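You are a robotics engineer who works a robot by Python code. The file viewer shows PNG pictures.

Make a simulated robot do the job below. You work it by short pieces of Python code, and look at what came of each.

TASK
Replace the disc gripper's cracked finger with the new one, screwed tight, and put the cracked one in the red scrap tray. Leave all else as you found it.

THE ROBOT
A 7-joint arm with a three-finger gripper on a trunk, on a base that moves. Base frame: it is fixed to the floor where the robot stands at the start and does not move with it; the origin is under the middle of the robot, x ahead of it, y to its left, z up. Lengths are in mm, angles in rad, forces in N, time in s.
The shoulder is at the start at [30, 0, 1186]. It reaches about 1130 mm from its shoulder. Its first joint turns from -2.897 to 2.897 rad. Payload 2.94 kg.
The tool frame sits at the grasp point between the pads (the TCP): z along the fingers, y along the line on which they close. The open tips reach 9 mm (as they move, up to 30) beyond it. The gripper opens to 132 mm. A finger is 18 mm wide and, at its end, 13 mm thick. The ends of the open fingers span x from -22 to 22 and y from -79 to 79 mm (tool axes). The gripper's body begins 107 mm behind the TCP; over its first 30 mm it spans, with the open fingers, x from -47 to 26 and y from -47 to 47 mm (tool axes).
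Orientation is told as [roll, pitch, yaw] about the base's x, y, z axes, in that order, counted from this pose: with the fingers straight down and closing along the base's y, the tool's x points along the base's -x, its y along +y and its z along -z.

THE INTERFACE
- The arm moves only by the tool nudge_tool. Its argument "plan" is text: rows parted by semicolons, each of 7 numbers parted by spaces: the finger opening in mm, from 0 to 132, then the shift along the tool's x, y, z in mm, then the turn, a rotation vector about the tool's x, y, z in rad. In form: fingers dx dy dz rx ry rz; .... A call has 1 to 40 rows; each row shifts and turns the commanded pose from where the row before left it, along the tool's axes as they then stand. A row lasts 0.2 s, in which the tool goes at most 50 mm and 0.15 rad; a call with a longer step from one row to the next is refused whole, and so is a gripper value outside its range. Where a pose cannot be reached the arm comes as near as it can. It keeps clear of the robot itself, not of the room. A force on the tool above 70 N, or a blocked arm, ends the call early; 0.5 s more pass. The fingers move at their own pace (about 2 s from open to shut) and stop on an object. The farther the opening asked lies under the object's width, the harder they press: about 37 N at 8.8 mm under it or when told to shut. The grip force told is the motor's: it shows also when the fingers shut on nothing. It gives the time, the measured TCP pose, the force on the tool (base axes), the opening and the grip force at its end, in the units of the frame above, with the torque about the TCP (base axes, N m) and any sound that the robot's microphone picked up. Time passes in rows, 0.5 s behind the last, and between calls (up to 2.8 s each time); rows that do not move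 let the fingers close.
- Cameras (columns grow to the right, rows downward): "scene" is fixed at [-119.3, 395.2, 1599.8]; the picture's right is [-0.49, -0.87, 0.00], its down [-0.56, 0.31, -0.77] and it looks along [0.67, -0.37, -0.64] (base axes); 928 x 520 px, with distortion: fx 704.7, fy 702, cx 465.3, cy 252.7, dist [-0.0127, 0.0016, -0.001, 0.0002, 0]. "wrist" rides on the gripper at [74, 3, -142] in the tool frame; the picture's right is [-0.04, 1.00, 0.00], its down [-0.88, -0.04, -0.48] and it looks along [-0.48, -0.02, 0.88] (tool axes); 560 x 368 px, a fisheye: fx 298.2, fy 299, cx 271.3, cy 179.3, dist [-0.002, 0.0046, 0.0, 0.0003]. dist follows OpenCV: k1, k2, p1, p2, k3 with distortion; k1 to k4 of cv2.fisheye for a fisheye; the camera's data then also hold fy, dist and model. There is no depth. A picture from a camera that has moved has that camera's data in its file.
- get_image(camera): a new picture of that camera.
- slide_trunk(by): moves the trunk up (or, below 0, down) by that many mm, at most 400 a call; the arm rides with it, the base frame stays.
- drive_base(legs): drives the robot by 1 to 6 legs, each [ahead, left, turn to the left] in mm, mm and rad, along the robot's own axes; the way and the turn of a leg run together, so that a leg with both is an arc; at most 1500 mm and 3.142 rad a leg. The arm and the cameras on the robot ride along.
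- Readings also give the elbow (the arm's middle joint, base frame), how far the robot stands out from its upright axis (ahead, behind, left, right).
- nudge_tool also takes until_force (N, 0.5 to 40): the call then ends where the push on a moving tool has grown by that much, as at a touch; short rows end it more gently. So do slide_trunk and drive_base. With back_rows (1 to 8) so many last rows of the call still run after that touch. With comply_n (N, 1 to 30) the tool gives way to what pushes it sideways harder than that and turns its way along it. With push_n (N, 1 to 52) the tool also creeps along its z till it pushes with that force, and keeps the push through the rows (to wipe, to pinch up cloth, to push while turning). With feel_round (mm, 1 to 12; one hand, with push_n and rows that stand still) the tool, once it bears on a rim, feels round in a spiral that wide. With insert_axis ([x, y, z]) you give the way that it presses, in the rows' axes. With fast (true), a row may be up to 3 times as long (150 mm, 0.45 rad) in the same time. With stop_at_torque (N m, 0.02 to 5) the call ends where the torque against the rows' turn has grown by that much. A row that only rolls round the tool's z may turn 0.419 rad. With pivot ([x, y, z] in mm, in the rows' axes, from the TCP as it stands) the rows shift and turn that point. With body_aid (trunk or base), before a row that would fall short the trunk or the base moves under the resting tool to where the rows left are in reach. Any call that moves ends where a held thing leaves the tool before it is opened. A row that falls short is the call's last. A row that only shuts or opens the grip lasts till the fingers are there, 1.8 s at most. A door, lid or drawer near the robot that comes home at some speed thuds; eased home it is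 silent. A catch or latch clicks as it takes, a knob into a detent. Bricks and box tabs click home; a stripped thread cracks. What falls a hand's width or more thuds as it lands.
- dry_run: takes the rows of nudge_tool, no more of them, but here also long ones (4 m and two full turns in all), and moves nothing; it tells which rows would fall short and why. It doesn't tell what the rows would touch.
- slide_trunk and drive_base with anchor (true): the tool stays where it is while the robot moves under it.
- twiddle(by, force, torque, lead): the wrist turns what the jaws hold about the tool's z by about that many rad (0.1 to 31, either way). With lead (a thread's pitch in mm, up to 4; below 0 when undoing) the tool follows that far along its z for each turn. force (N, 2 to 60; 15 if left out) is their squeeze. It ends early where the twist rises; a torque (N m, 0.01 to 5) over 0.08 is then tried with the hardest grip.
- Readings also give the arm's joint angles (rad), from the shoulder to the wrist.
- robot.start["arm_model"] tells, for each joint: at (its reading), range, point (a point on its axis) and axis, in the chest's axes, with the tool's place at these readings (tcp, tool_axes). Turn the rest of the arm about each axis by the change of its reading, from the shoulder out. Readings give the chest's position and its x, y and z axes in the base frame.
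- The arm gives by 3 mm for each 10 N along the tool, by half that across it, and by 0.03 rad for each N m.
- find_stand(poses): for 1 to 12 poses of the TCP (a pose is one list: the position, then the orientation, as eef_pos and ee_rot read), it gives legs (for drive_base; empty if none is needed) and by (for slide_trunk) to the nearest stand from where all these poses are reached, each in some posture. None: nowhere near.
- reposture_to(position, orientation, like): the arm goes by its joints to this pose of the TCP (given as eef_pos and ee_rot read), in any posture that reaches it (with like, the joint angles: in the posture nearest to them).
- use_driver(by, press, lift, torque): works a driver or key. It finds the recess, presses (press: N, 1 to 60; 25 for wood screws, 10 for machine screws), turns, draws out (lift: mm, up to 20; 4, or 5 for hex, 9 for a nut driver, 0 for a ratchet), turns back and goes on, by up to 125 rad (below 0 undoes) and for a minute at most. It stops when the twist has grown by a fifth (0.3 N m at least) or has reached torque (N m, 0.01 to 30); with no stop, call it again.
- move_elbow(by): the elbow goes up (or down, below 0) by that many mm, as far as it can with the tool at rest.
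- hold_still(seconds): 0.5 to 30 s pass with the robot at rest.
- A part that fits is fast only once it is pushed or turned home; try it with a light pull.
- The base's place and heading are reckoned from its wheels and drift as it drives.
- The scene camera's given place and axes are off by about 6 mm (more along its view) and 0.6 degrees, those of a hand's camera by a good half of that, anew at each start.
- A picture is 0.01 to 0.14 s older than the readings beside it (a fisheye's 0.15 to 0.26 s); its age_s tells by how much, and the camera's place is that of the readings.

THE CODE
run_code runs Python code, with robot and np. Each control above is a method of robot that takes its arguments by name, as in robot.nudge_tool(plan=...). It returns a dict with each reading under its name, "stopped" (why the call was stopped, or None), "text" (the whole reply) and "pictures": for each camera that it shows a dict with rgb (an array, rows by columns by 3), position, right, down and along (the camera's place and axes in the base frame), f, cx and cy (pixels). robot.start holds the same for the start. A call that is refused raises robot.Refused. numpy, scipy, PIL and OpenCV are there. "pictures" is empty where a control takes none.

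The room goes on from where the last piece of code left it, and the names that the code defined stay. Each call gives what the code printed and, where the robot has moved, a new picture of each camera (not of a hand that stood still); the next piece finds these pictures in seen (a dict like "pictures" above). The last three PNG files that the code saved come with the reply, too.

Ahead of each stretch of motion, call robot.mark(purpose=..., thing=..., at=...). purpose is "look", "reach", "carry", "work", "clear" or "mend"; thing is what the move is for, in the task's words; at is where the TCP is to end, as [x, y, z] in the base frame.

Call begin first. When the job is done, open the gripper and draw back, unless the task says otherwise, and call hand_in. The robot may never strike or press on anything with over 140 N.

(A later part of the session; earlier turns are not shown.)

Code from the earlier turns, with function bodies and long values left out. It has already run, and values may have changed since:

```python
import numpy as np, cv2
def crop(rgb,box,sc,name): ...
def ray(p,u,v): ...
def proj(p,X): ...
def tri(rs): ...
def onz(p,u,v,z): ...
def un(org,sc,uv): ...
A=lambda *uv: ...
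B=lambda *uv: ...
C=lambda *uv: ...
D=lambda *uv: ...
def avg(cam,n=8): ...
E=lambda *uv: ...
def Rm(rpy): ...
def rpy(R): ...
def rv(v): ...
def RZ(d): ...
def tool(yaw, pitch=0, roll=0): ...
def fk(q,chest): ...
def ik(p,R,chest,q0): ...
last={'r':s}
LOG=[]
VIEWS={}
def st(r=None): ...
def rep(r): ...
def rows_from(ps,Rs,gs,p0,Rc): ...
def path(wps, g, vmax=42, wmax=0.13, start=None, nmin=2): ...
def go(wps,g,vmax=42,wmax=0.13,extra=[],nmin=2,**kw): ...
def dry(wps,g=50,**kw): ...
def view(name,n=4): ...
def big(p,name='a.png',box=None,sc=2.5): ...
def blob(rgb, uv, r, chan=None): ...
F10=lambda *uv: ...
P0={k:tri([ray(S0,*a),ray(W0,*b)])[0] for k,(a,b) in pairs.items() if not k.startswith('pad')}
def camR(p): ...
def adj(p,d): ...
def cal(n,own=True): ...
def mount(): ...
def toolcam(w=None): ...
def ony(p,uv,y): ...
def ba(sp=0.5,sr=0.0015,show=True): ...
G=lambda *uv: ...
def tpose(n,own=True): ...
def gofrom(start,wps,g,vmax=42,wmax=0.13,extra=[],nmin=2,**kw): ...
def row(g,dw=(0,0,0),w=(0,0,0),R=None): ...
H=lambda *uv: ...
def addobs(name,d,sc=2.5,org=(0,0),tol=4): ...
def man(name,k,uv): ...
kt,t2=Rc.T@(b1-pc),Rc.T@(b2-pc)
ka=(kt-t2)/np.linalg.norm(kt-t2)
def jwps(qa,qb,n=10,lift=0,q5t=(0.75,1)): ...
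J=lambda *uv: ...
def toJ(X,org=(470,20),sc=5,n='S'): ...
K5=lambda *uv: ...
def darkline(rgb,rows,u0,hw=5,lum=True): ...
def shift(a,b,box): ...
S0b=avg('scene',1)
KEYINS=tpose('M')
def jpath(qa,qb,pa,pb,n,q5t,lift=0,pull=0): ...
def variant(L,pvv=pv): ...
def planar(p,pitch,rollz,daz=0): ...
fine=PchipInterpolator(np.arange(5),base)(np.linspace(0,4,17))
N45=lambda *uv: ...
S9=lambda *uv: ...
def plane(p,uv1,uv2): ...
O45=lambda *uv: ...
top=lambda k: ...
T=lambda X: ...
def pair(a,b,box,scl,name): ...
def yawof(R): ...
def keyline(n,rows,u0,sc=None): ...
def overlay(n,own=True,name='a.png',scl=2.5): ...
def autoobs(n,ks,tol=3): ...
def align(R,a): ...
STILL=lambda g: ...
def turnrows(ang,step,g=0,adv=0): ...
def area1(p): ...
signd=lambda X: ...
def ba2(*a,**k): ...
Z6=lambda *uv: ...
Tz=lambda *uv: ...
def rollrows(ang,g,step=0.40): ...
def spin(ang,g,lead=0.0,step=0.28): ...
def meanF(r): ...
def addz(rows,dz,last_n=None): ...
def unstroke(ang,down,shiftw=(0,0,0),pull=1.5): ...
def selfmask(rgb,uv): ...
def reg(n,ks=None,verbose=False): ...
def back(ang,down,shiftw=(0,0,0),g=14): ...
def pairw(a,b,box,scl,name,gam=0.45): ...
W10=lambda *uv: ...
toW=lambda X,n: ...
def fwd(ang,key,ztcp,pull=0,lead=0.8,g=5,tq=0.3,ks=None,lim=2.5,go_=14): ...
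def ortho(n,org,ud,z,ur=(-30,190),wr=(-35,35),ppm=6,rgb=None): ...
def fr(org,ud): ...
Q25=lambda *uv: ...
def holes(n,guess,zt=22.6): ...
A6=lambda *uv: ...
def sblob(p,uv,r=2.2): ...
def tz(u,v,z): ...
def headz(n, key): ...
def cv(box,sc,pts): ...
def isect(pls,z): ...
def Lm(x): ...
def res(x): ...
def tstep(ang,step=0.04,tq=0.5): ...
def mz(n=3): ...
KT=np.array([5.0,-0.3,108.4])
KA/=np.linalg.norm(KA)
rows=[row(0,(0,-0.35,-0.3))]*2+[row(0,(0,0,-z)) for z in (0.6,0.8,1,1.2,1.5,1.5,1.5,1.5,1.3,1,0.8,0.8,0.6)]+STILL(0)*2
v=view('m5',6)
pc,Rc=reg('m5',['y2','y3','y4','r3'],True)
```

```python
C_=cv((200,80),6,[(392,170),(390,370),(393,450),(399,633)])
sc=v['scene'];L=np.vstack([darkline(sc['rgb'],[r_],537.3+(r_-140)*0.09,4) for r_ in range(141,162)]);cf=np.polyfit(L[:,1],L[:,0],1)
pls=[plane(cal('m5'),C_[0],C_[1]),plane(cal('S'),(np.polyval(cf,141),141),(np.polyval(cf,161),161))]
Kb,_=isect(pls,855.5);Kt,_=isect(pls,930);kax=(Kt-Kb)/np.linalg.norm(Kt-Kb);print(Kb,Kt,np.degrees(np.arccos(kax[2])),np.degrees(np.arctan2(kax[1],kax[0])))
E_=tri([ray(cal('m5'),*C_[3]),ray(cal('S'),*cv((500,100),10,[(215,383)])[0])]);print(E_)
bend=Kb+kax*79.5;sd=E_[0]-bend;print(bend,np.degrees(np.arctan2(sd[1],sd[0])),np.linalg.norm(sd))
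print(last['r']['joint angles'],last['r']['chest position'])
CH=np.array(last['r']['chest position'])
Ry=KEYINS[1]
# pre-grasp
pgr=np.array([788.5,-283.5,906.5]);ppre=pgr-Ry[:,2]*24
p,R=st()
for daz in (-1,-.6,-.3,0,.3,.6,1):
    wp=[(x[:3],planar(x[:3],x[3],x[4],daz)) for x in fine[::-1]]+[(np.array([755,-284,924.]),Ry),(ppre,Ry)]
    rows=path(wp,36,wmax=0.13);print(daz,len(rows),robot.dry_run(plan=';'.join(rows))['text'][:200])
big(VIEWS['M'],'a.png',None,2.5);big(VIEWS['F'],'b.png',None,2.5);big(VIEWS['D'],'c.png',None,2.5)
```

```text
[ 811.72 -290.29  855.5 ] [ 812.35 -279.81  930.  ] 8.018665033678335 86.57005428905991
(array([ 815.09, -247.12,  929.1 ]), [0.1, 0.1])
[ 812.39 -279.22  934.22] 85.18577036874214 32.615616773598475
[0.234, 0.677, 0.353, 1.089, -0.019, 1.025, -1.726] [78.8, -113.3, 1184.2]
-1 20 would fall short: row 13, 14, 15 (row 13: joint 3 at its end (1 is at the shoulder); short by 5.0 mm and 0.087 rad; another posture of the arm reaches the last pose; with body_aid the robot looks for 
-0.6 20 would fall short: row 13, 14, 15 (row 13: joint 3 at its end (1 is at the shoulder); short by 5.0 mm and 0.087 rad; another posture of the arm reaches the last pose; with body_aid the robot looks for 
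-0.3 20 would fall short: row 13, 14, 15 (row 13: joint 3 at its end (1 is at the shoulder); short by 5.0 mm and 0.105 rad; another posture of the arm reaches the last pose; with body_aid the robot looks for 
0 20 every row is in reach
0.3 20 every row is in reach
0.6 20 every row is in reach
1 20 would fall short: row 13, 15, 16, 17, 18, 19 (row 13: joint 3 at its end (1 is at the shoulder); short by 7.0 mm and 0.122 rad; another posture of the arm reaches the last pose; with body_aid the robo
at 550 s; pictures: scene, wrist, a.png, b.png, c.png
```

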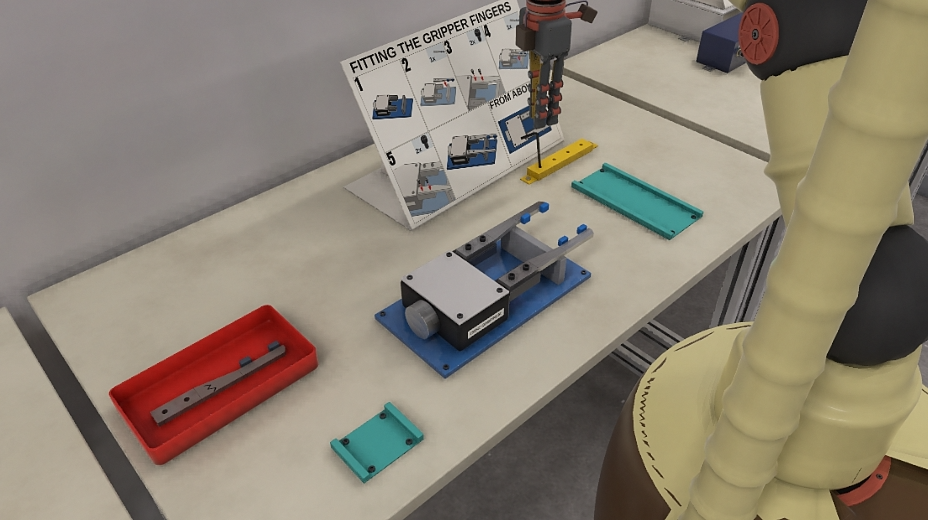

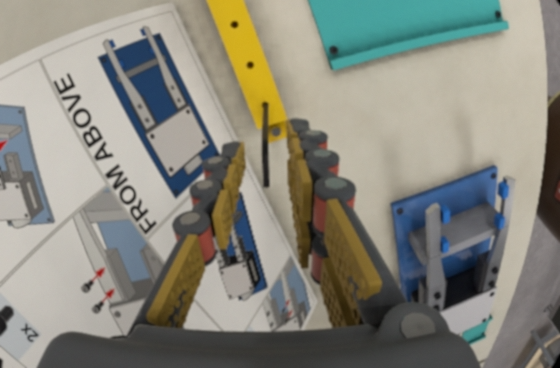

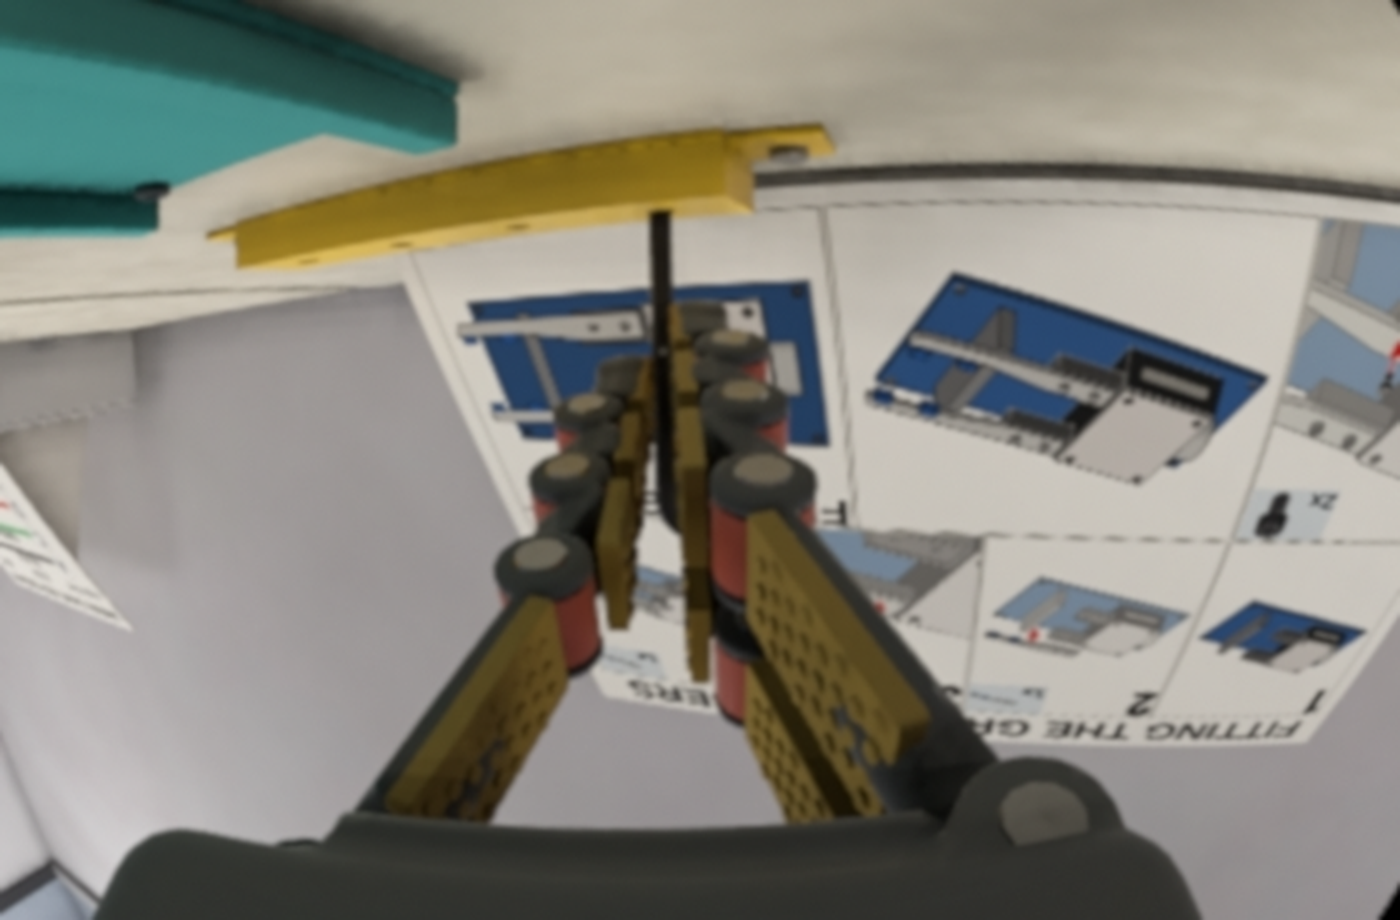

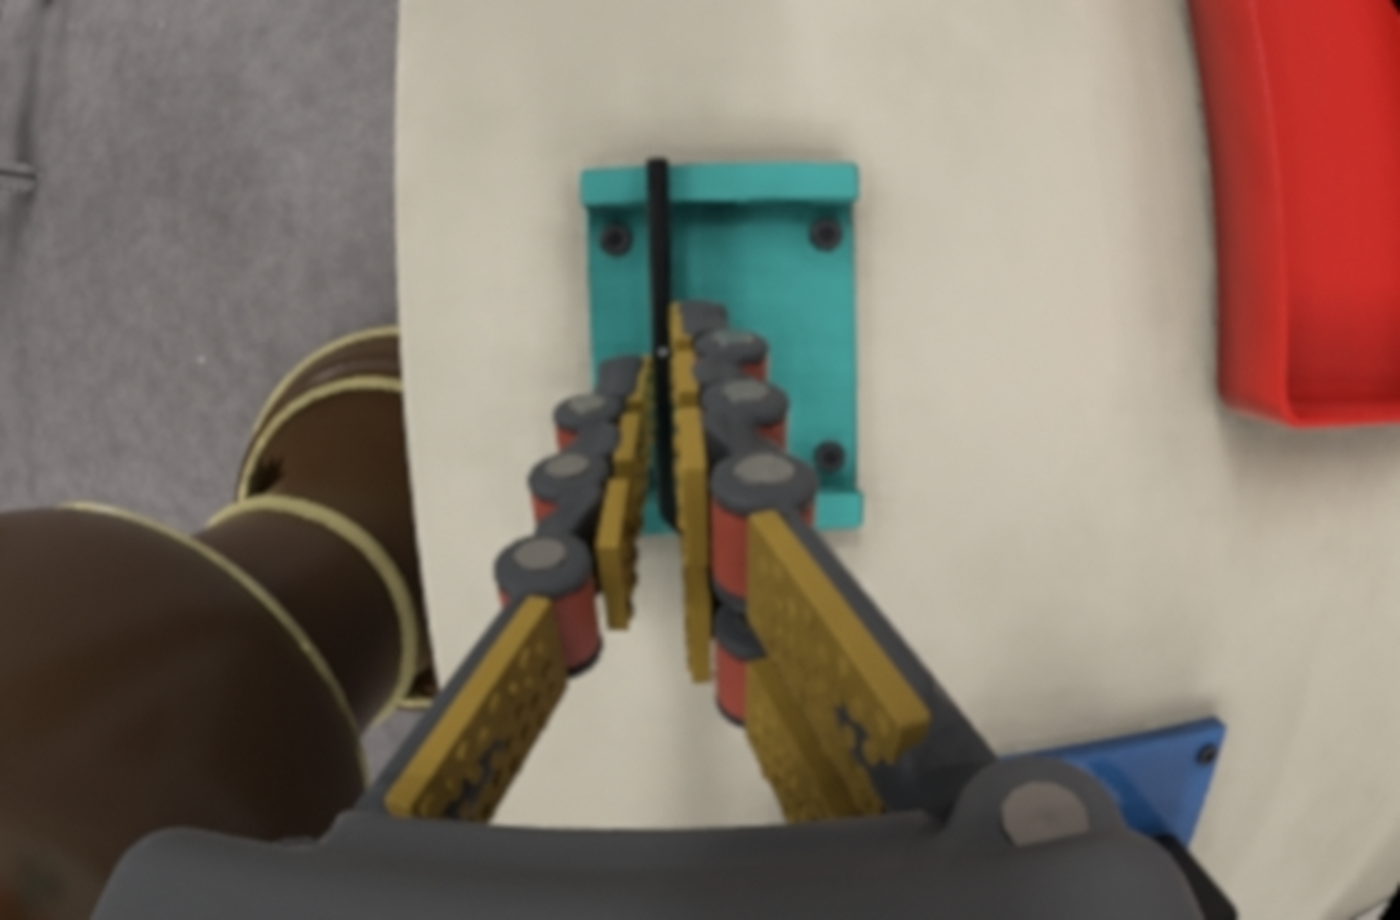

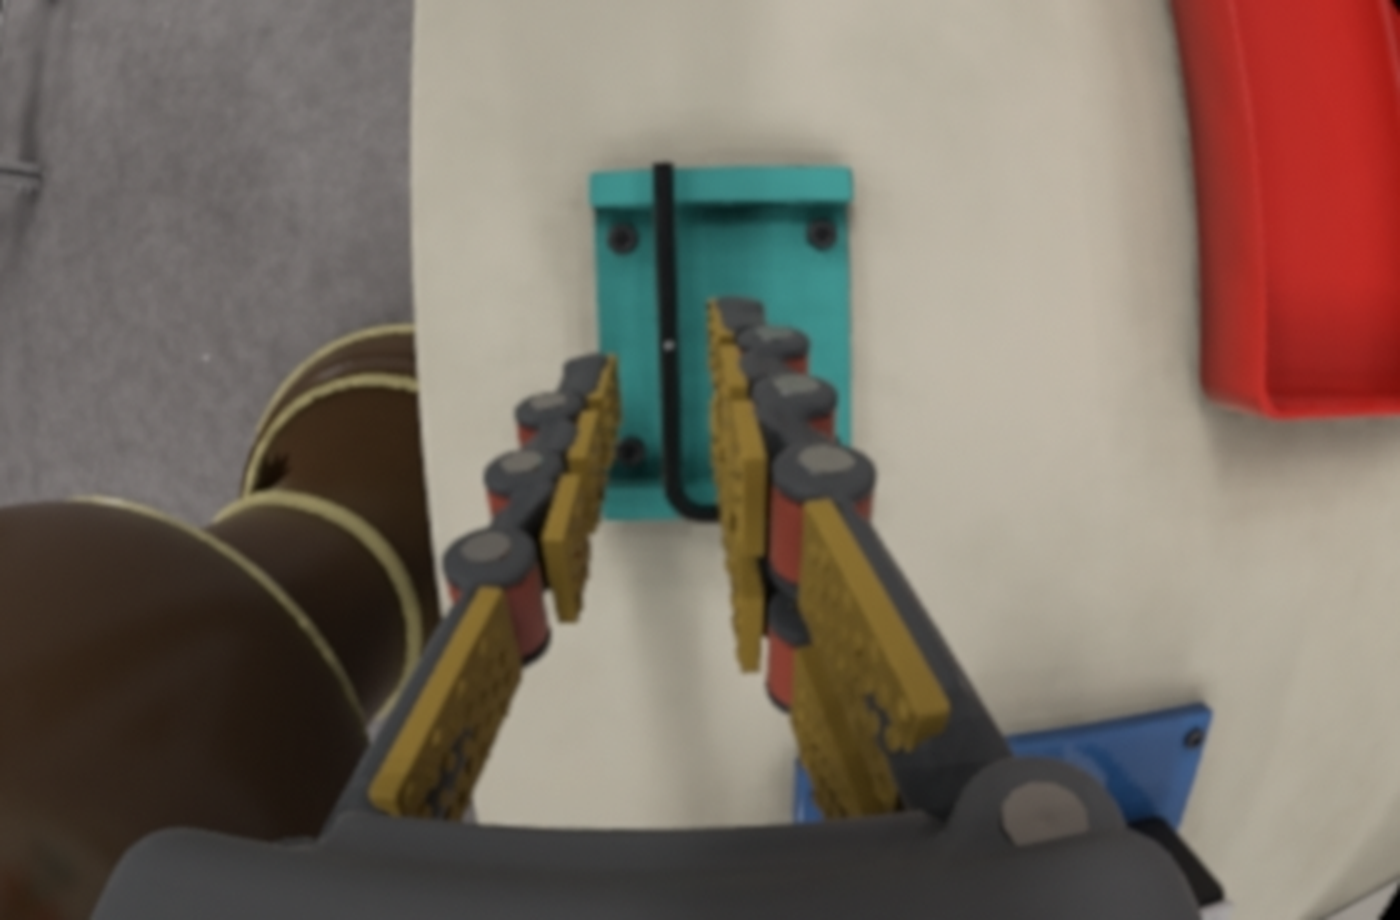

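```python
wp=[(x[:3],planar(x[:3],x[3],x[4],0.3)) for x in fine[::-1]]+[(np.array([757,-283,922.]),Ry)]
rows=path(wp,32,wmax=0.12)+STILL(32)*2;t=robot.dry_run(plan=';'.join(rows))['text'];print(len(rows),t)
if t.startswith('every row'):
    robot.mark(purpose='reach',thing='hex key',at=[788,-288,907])
    r=rep(robot.nudge_tool(plan=';'.join(rows)));print(r['joint angles'],r['elbow'])
    v=view('n1',6);big(v,'a.png',None,2.5)
    for l in LOG:
        if 18<l['time_s']<27: print(l['elbow'])
```

```text
23 every row is in reach
t 554.5 pos [756.1, -281.4, 922.6] rot [0.019, -1.255, -0.09] F [-0.2, 0.4, 0.2] M [0.03, 0.0, 0.0] w 31.8 gf 0.0 stop None
   | mean force: [0.4, 0.38, 0.19]
   | joints allow a turn about the tool's z of: [2.967, -3.142]
[0.365, 0.316, 1.045, 1.569, -0.325, -1.058, 0.077] [376.7, -217.7, 1405.0]
[248.3, -169.5, 1432.2]
[307.2, -189.5, 1367.7]
[308.4, -193.9, 1357.3]
[312.7, -194.3, 1355.2]
[333.7, -197.4, 1355.0]
[337.5, -198.2, 1357.6]
at 555 s; pictures: scene, wrist, a.png
```

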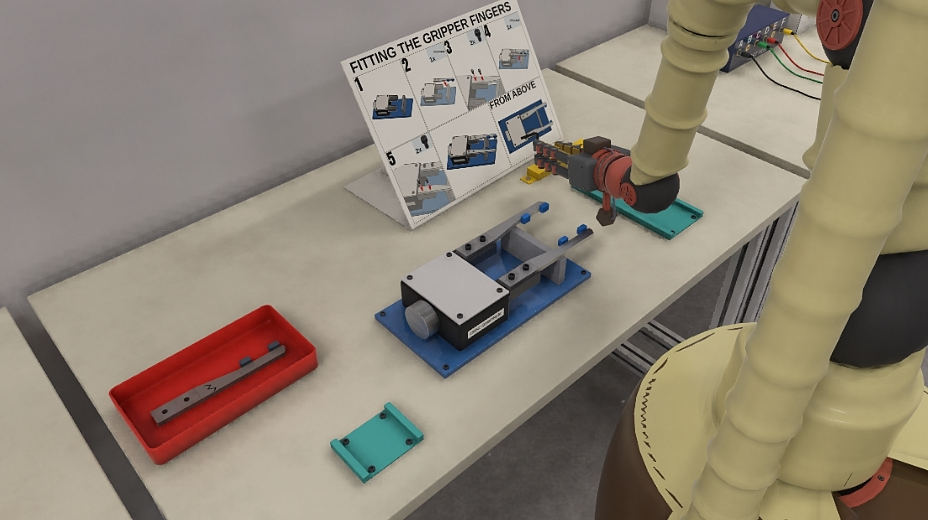

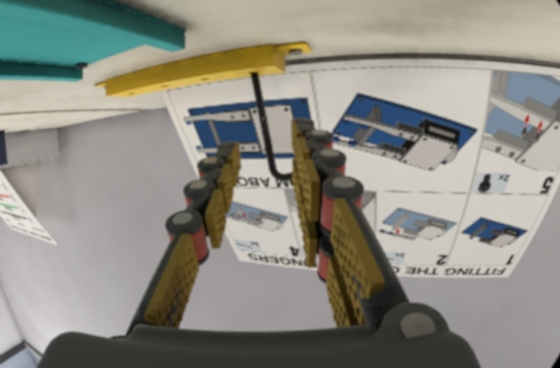

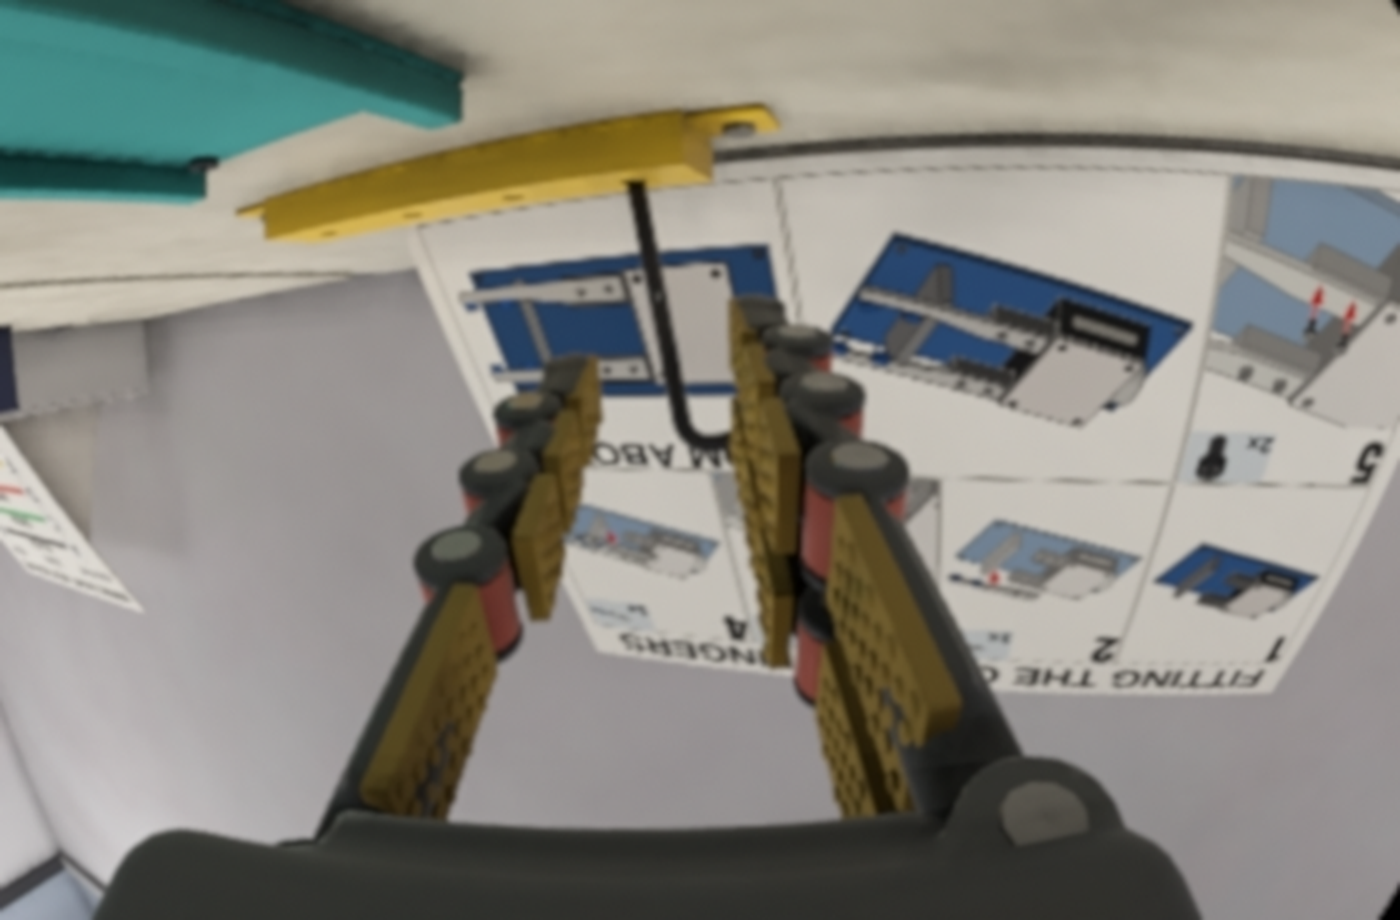

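```python
Rrot=rv(np.cross([0,0,1.],kax))
tipU=np.array([811.2,-290.8,843.3]);tipL=Kb-kax*12.3
pM=np.array([787.7,-291.3,909.2]);RM=VIEWS['M']['R']
Rn_=Rrot@RM;pn_=tipL+Rrot@(pM-tipU)+np.array([1.5,0,-0.5]);print(pn_,rpy(Rn_),tipL)
print('camera',pn_+Rn_@np.array([74,3,-142]),'before',pM+RM@np.array([74,3,-142]))
print('finger top edge vs short arm', [ (pn_+Rn_@np.array([-22,y,z])).round(1) for y in (14,27) for z in (29,15)],bend,E_[0])
print('tray corner',[onz(cal('S'),*uv,850).round(0) for uv in [(572,185),(606,166),(702,213),(670,235)]])
wps=[(pn_-Rn_[:,2]*np.array([1,1,0])*18+(0,0,1),Rn_),(pn_,Rn_)]
rows=path(wps,(32,24,0.3),6,0.05)+STILL(24)*2;print(len(rows),robot.dry_run(plan=';'.join(rows))['text'])
```

```text
[ 790.17 -283.34  908.35] [-0.43 -1.22  0.33] [ 811.62 -292.    843.32]
camera [ 632.49 -272.63  882.47] before [ 630.23 -277.02  883.75]
finger top edge vs short arm [array([ 825.6, -270.3,  918.1]), array([ 812.4, -268.8,  922.4]), array([ 826.6, -257.5,  916.2]), array([ 813.3, -255.9,  920.6])] [ 812.39 -279.22  934.22] [ 815.09 -247.12  929.1 ]
tray corner [array([ 736., -313.,  850.]), array([ 757., -407.,  850.]), array([ 553., -459.,  850.]), array([ 533., -367.,  850.])]
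10 every row is in reach
at 555 s; pictures: scene, wrist
```

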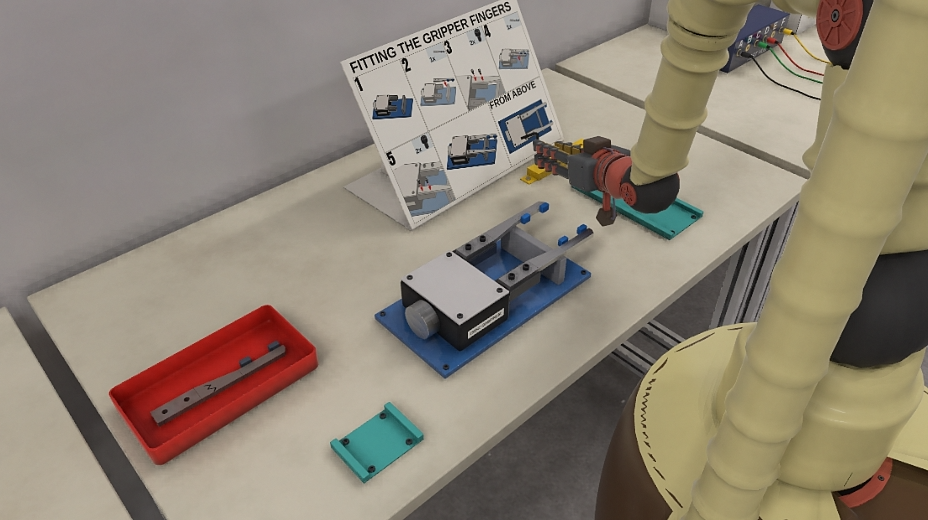

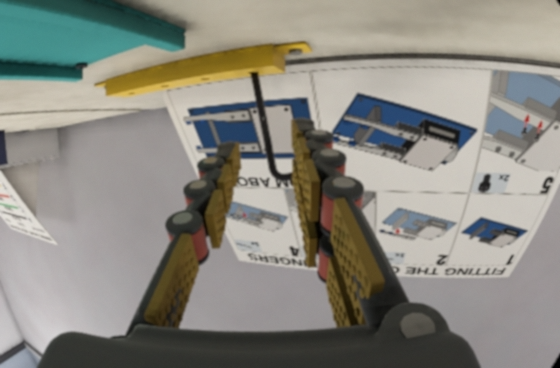

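```python
r=rep(robot.nudge_tool(plan=';'.join(rows),until_force=4));print(r['joint angles'])
v=view('n2',6);pairw(VIEWS['M'],v,(225,65,305,230),7,'a.png',0.6)
pairw(VIEWS['M']['scene'] if 'scene' in VIEWS['M'] else v['scene'],v['scene'],(510,115,580,190),9,'b.png',0.6)
```

```text
t 556.8 pos [790.8, -284.7, 907.0] rot [-0.414, -1.223, 0.324] F [-0.9, 0.3, -0.4] M [-0.03, -0.01, -0.02] w 24.2 gf 0.1 stop None
   | mean force: [-0.21, 0.29, -0.1]
   | joints allow a turn about the tool's z of: [2.967, -2.967]
[0.319, 0.393, 1.03, 1.47, -0.232, -1.012, -0.086]
at 557 s; pictures: scene, wrist, a.png, b.png
```

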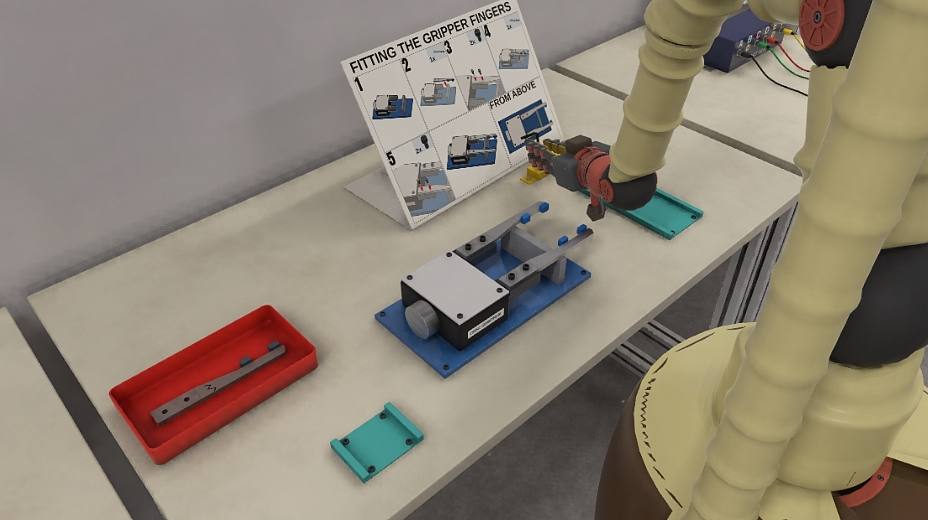

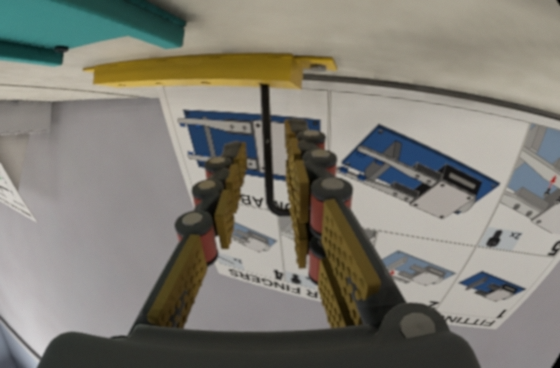

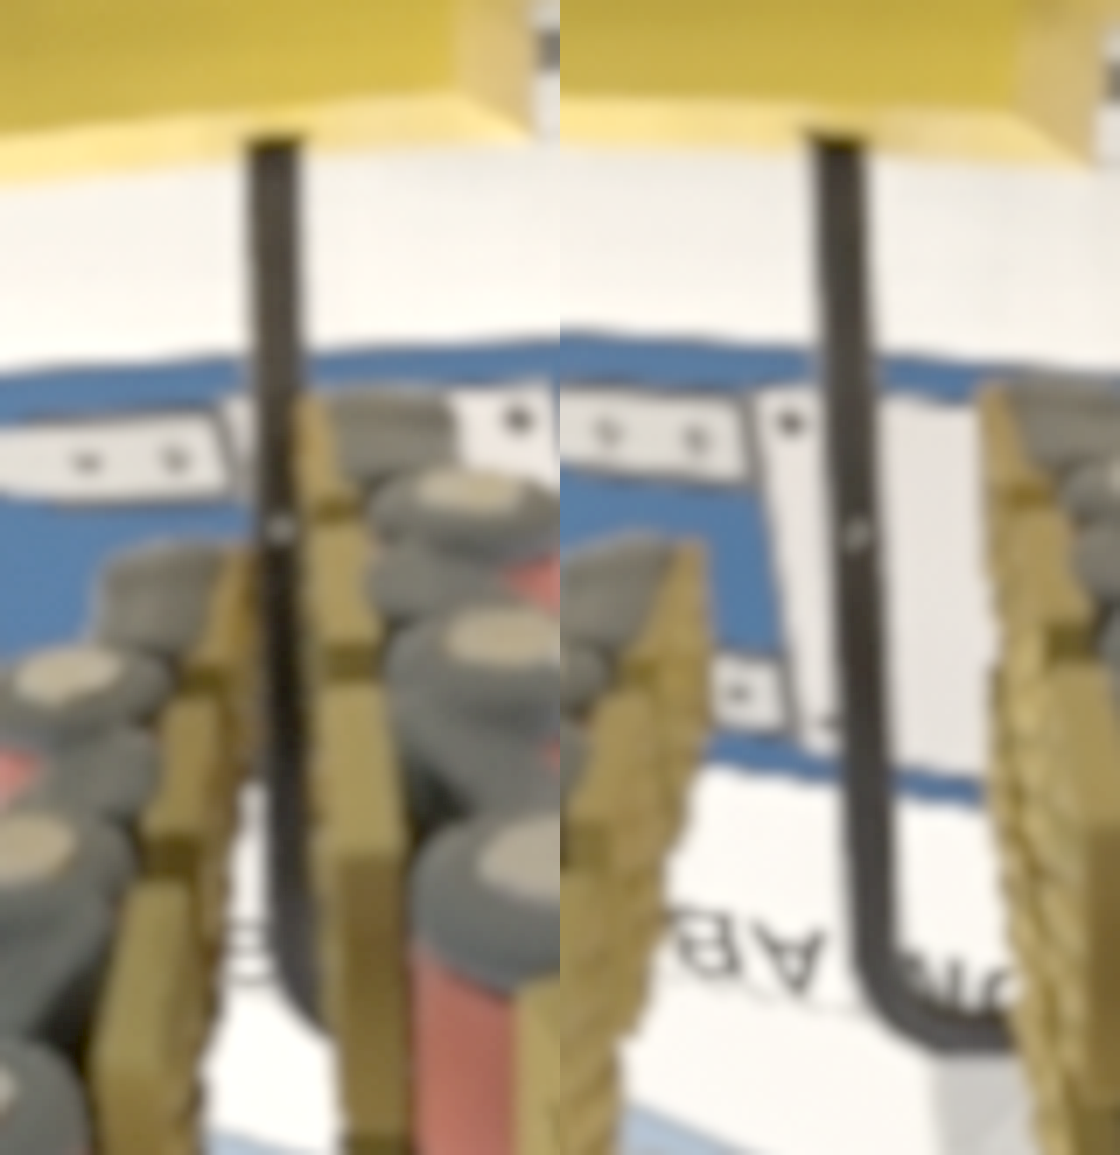

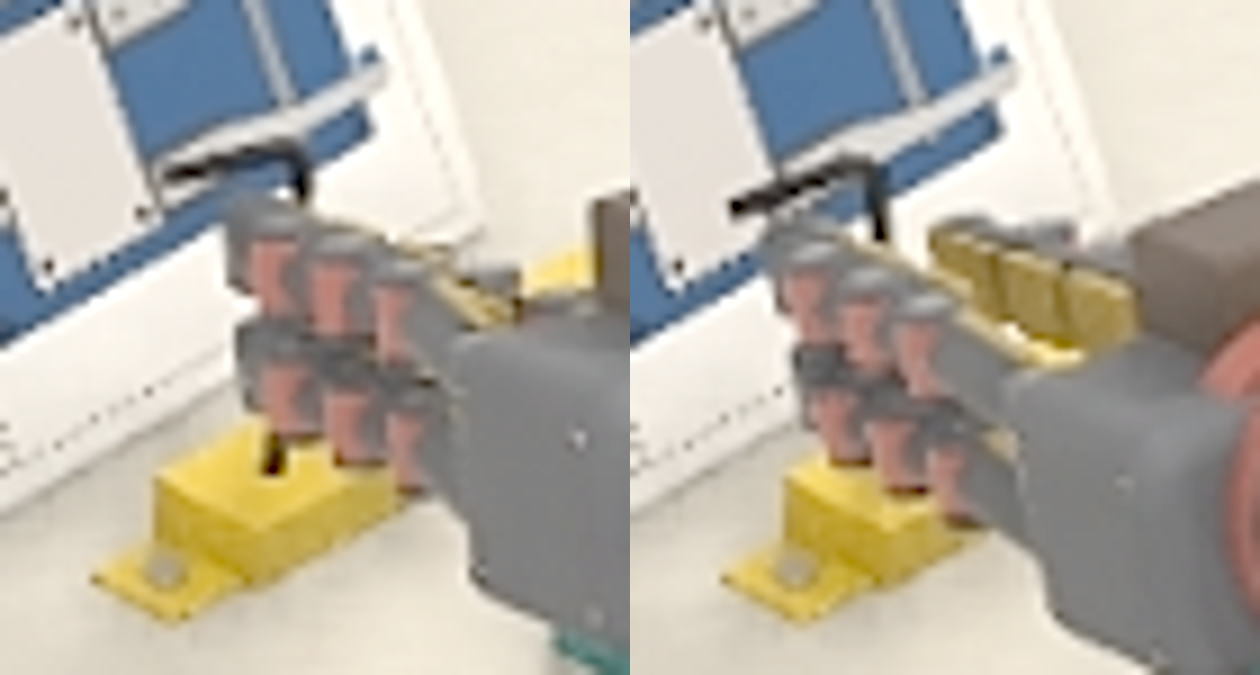

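```python
r=rep(robot.nudge_tool(plan=';'.join(['24 0 0.5 0 0 0 -0.005','16 0 0.5 0 0 0 -0.005']+STILL(0)*3)))
v=view('n3',6);pairw(VIEWS['M'],v,(225,65,305,230),7,'a.png',0.6)
pairw(VIEWS['n2']['scene'],v['scene'],(510,115,580,190),9,'b.png',0.6)
```

```text
t 558.5 pos [790.3, -283.6, 907.2] rot [-0.444, -1.221, 0.351] F [0.0, 0.3, -0.3] M [0.05, 0.02, 0.03] w 6.0 gf 35.9 stop None
   | mean force: [0.18, 0.9, 0.26]
   | joints allow a turn about the tool's z of: [3.142, -2.967]
at 559 s; pictures: scene, wrist, a.png, b.png
```

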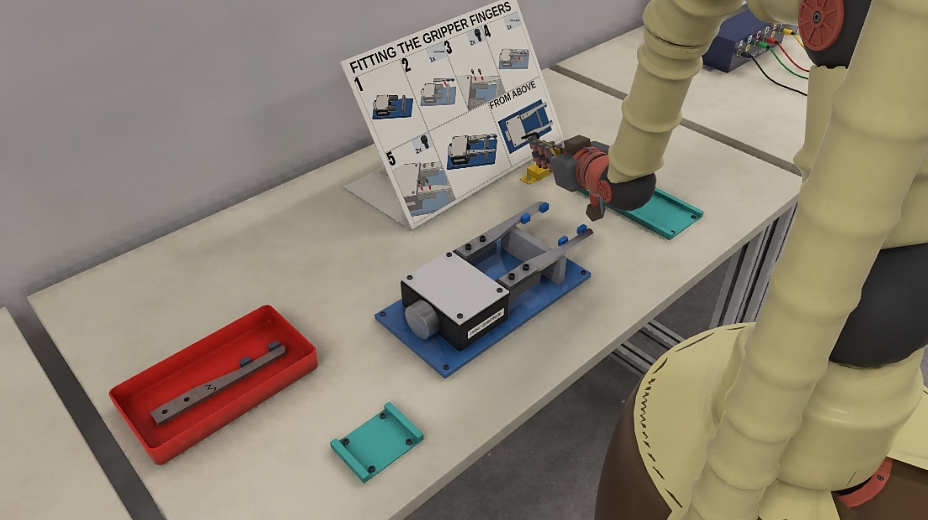

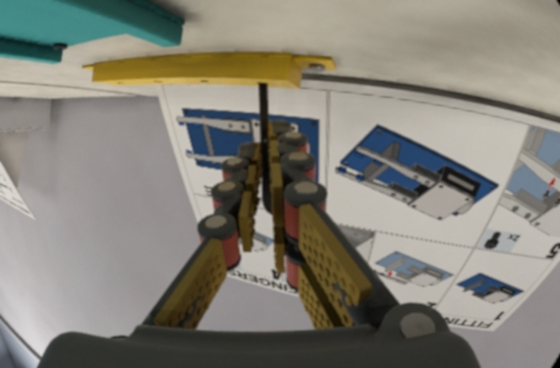

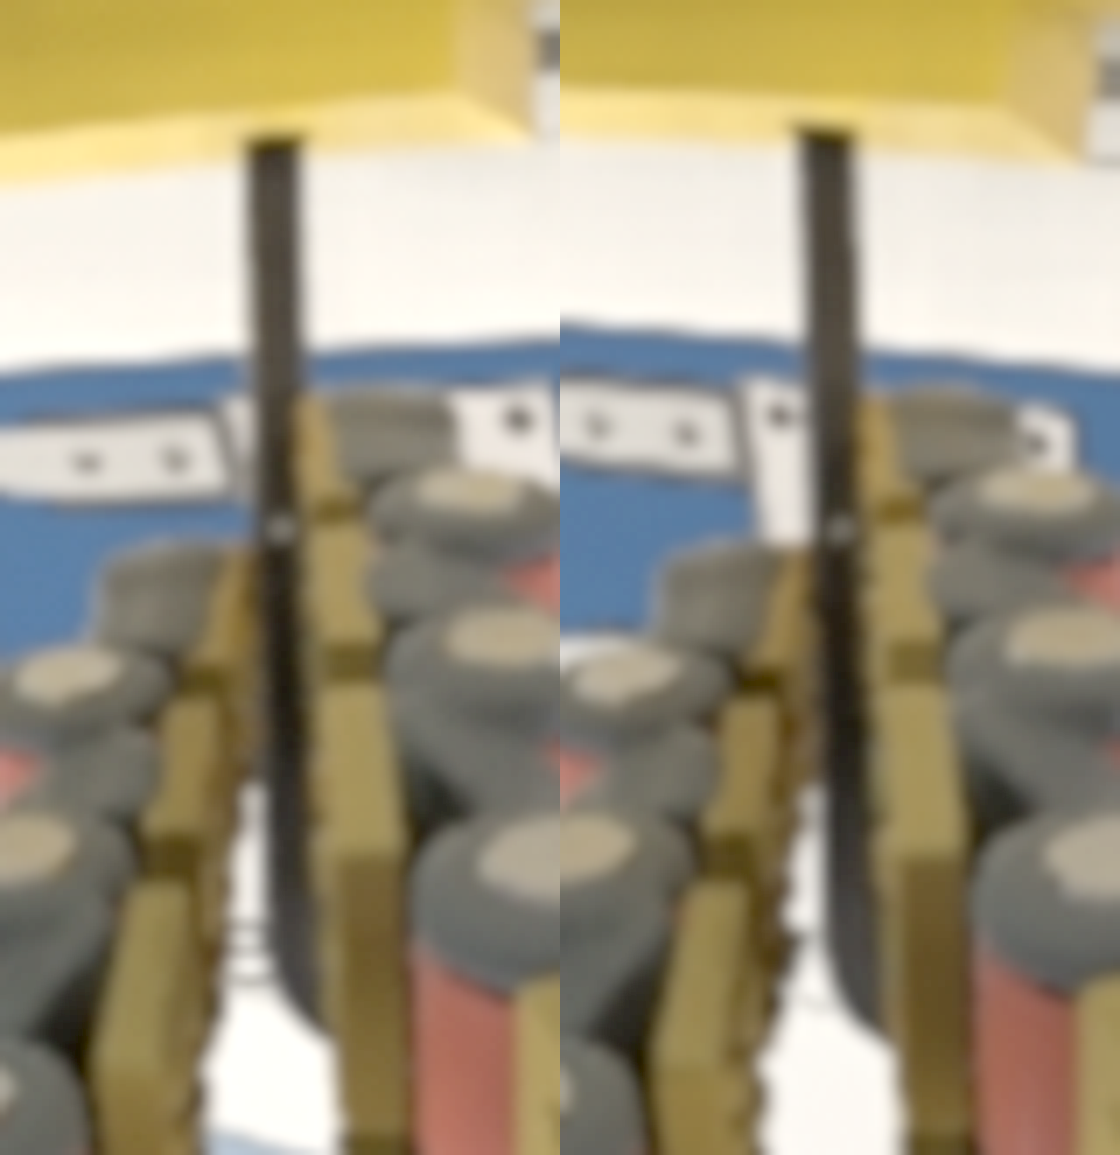

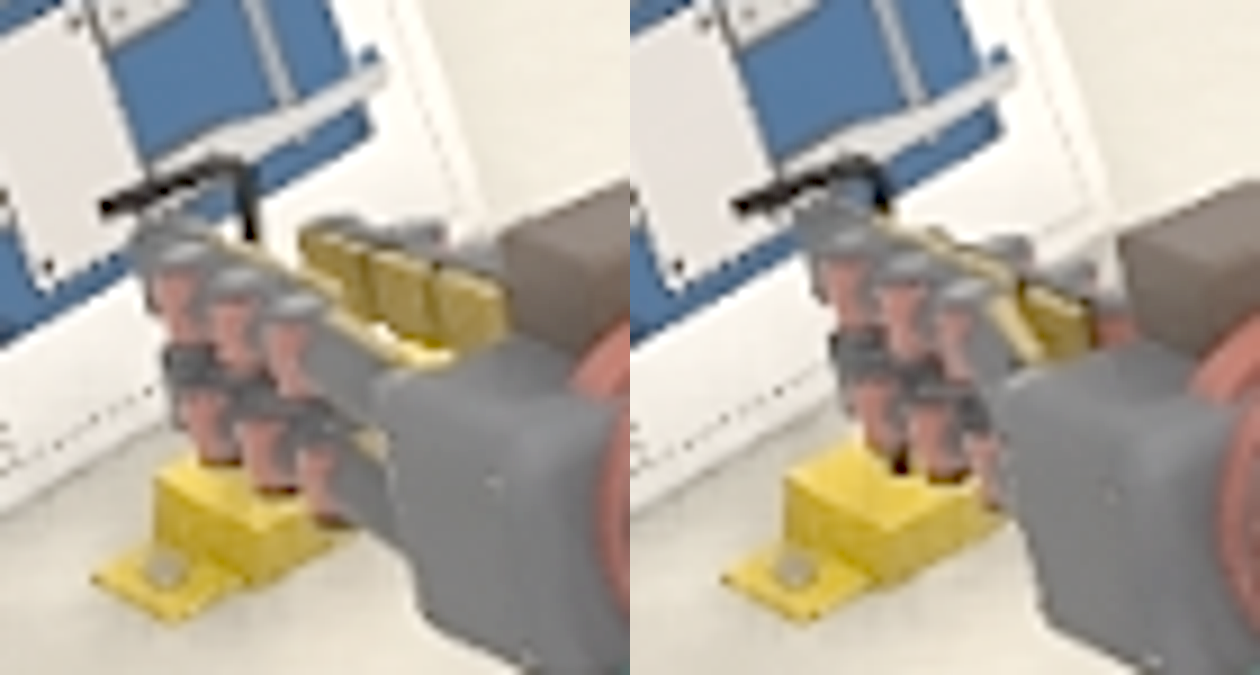

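```python
p,R=st();qn=np.array(last['r']['joint angles']);CH=np.array(last['r']['chest position'])
pD,RD=VIEWS['F']['tcp'],VIEWS['F']['R'];print(pD,rpy(RD))
up=R@-ka;print(up)
p1=p+up*22
qG=np.array([-0.50,-0.03,0.45,2.08,0.0,0.65,1.45]);print(fk(qG,CH)[0],rpy(fk(qG,CH)[1]))
```

```text
[392.4 209.2 878. ] [-0.    0.32 -1.33]
[0.01 0.14 0.99]
[ 455.26   81.49 1023.91] [-0.01 -0.   -0.95]
at 559 s; pictures: none, as the robot has not moved
```

```python
p2=np.array([782,-272,990.]);R2=tool(-10,-66)
q2_,e=ik(p2,R2,CH,qn);print(q2_,e)
def mk(q5off=0.0):
    out=[(p1,R),(p2,R2)]
    for t in np.linspace(0,1,11)[1:]:
        q=q2_+(qG-q2_)*t;q[4]=q2_[4]+(q5off-q2_[4])*np.clip(t/0.35,0,1)
        pp,RR,_=fk(q,CH);out.append((pp+[0,0,25*np.sin(np.pi*t)],RR))
    out+=[(np.array([400,185,945.]),RD@rv([0,-0.05,0])),(pD+(0,1,24),RD)]
    return out
wp=mk()
for pp,RR in wp: print(pp.round(0),'tip',(pp+RR@kt).round(0),'cam',(pp+RR@[74,3,-142]).round(0),np.round(rpy(RR),2))
for off in (0,0.05,-0.05,0.1,-0.1):
    rows=path(mk(off),0,42,0.12);print(off,len(rows),robot.dry_run(plan=';'.join(rows))['text'][:260])
```

```text
[ 0.27  0.19  0.94  1.64 -0.12 -0.77  0.05] 0.0005157392413232238
[ 791. -281.  929.] tip [ 816. -292.  865.] cam [ 633. -270.  903.] [-0.44 -1.22  0.35]
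[ 782. -272.  990.] tip [ 802. -275.  923.] cam [ 625. -241.  980.] [-0.   -1.15 -0.17]
[ 777. -226.  992.] tip [ 791. -219.  923.] cam [ 621. -191. 1001.] [ 0.25 -1.02 -0.42]
[ 765. -179.  994.] tip [ 772. -163.  926.] cam [ 613. -141. 1024.] [ 0.37 -0.86 -0.56]
[ 746. -132.  997.] tip [ 747. -109.  931.] cam [ 600.  -93. 1048.] [ 0.43 -0.7  -0.65]
[720. -86. 999.] tip [714. -55. 936.] cam [ 582.  -46. 1071.] [ 0.44 -0.55 -0.69]
[ 686.  -42. 1002.] tip [674.  -7. 943.] cam [ 560.   -4. 1093.] [ 0.41 -0.41 -0.72]
[ 647.   -4. 1005.] tip [630.  35. 949.] cam [ 535.   35. 1112.] [ 0.36 -0.28 -0.75]
[ 603.   28. 1008.] tip [581.  69. 956.] cam [ 508.   69. 1129.] [ 0.3  -0.18 -0.79]
[ 556.   53. 1012.] tip [530.  95. 962.] cam [ 478.   99. 1144.] [ 0.21 -0.09 -0.83]
[ 506.   71. 1017.] tip [477. 114. 970.] cam [ 447.  124. 1156.] [ 0.11 -0.03 -0.89]
[ 455.   81. 1024.] tip [424. 125. 978.] cam [ 415.  144. 1166.] [-0.01 -0.   -0.95]
[400. 185. 945.] tip [385. 247. 915.] cam [ 395.  218. 1102.] [-0.    0.27 -1.33]
[392. 210. 902.] tip [377. 273. 875.] cam [ 390.  236. 1060.] [-0.    0.32 -1.33]
0 24 would fall short: row 12, 13, 14, 16, 17, 18, 19, 20, 21, 22 (row 12: the arm can't take that pose from this posture; short by 12.0 mm and 0.035 rad; another posture of the arm reaches the last pose; with body_aid the robot looks for a place from which the row
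0.05 25 every row is in reach
-0.05 25 every row is in reach
0.1 25 every row is in reach
-0.1 25 every row is in reach
at 559 s; pictures: scene, wrist
```

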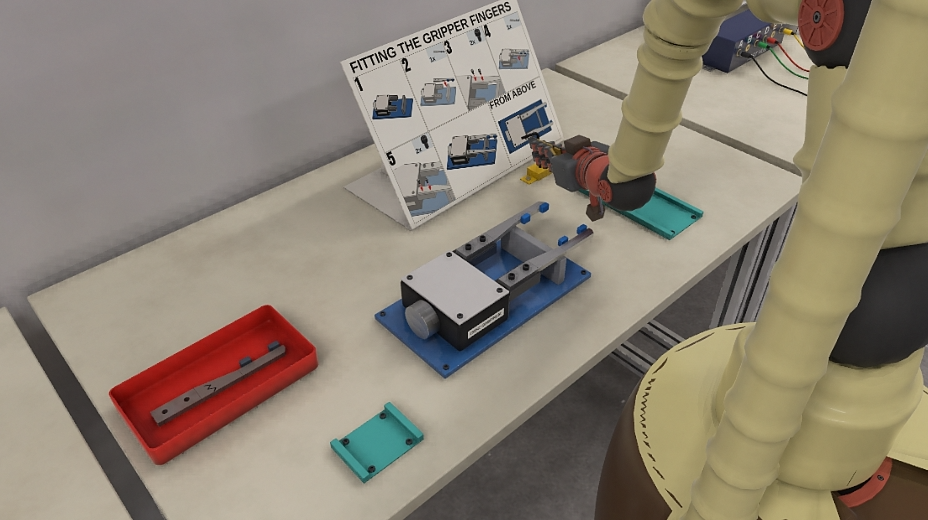

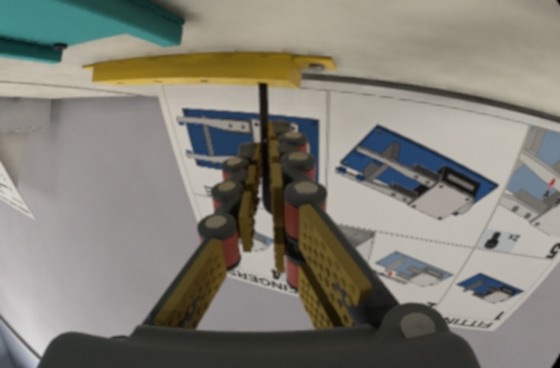

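```python
print([round(signd(pp+RR@kt)) for pp,RR in wp[:7]],[round(signd(pp+RR@[0,30,30])) for pp,RR in wp[:7]])
robot.mark(purpose='carry',thing='hex key',at=[392,210,878])
r=rep(robot.nudge_tool(plan=';'.join([row(0,up*z) for z in (1.5,3,4.5,5,5)]),until_force=8))
if not r['stopped'] and r['grip_width']>5:
    qn=np.array(r['joint angles']);p2=np.array([780,-272,1000.]);q2_,e=ik(p2,R2,CH,qn)
    for off in (0.05,-0.05,0.1,-0.1,0.02):
        rows=path(mk(off)[1:],0,42,0.12)+[row(0,(0,0,-z),R=RD) for z in (4,3,2,1)]+STILL(0)*2
        t=robot.dry_run(plan=';'.join(rows))['text'];print(off,len(rows),t[:120])
        if t.startswith('every row'): break
    if t.startswith('every row'):
        r=rep(robot.nudge_tool(plan=';'.join(rows)));print(r['joint angles'])
        v=view('o1v',6);pairw(VIEWS['D'],v,(215,50,365,230),4,'a.png',0.7)
        pairw(S0b,v['scene'],(320,370,440,490),5,'b.png',0.7)
```

```text
[47, 83, 80, 84, 95, 114, 139] [59, 92, 87, 88, 95, 108, 127]
t 560.0 pos [791.4, -279.1, 925.7] rot [-0.446, -1.218, 0.355] F [0.0, 0.3, -0.4] M [-0.01, 0.03, 0.01] w 6.0 gf 36.3 stop None
   | joints allow a turn about the tool's z of: [2.967, -2.967]
0.05 30 every row is in reach
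t 564.1 pos [656.9, -15.7, 1007.5] rot [0.398, -0.309, -0.787] F [-0.5, 0.0, 0.7] M [0.02, 0.0, 0.0] w 6.0 gf 36.2 stop None
   | out of reach, approached as far as the arm can: row 12 (row 12: the arm can't take that pose from this posture; short by 8.0 mm and 0.017 rad)
   | joints allow a turn about the tool's z of: [4.887, -6.283]
[-0.171, 0.377, -0.026, 2.295, 0.421, -0.01, 0.475]
at 564 s; pictures: scene, wrist, a.png, b.png
```

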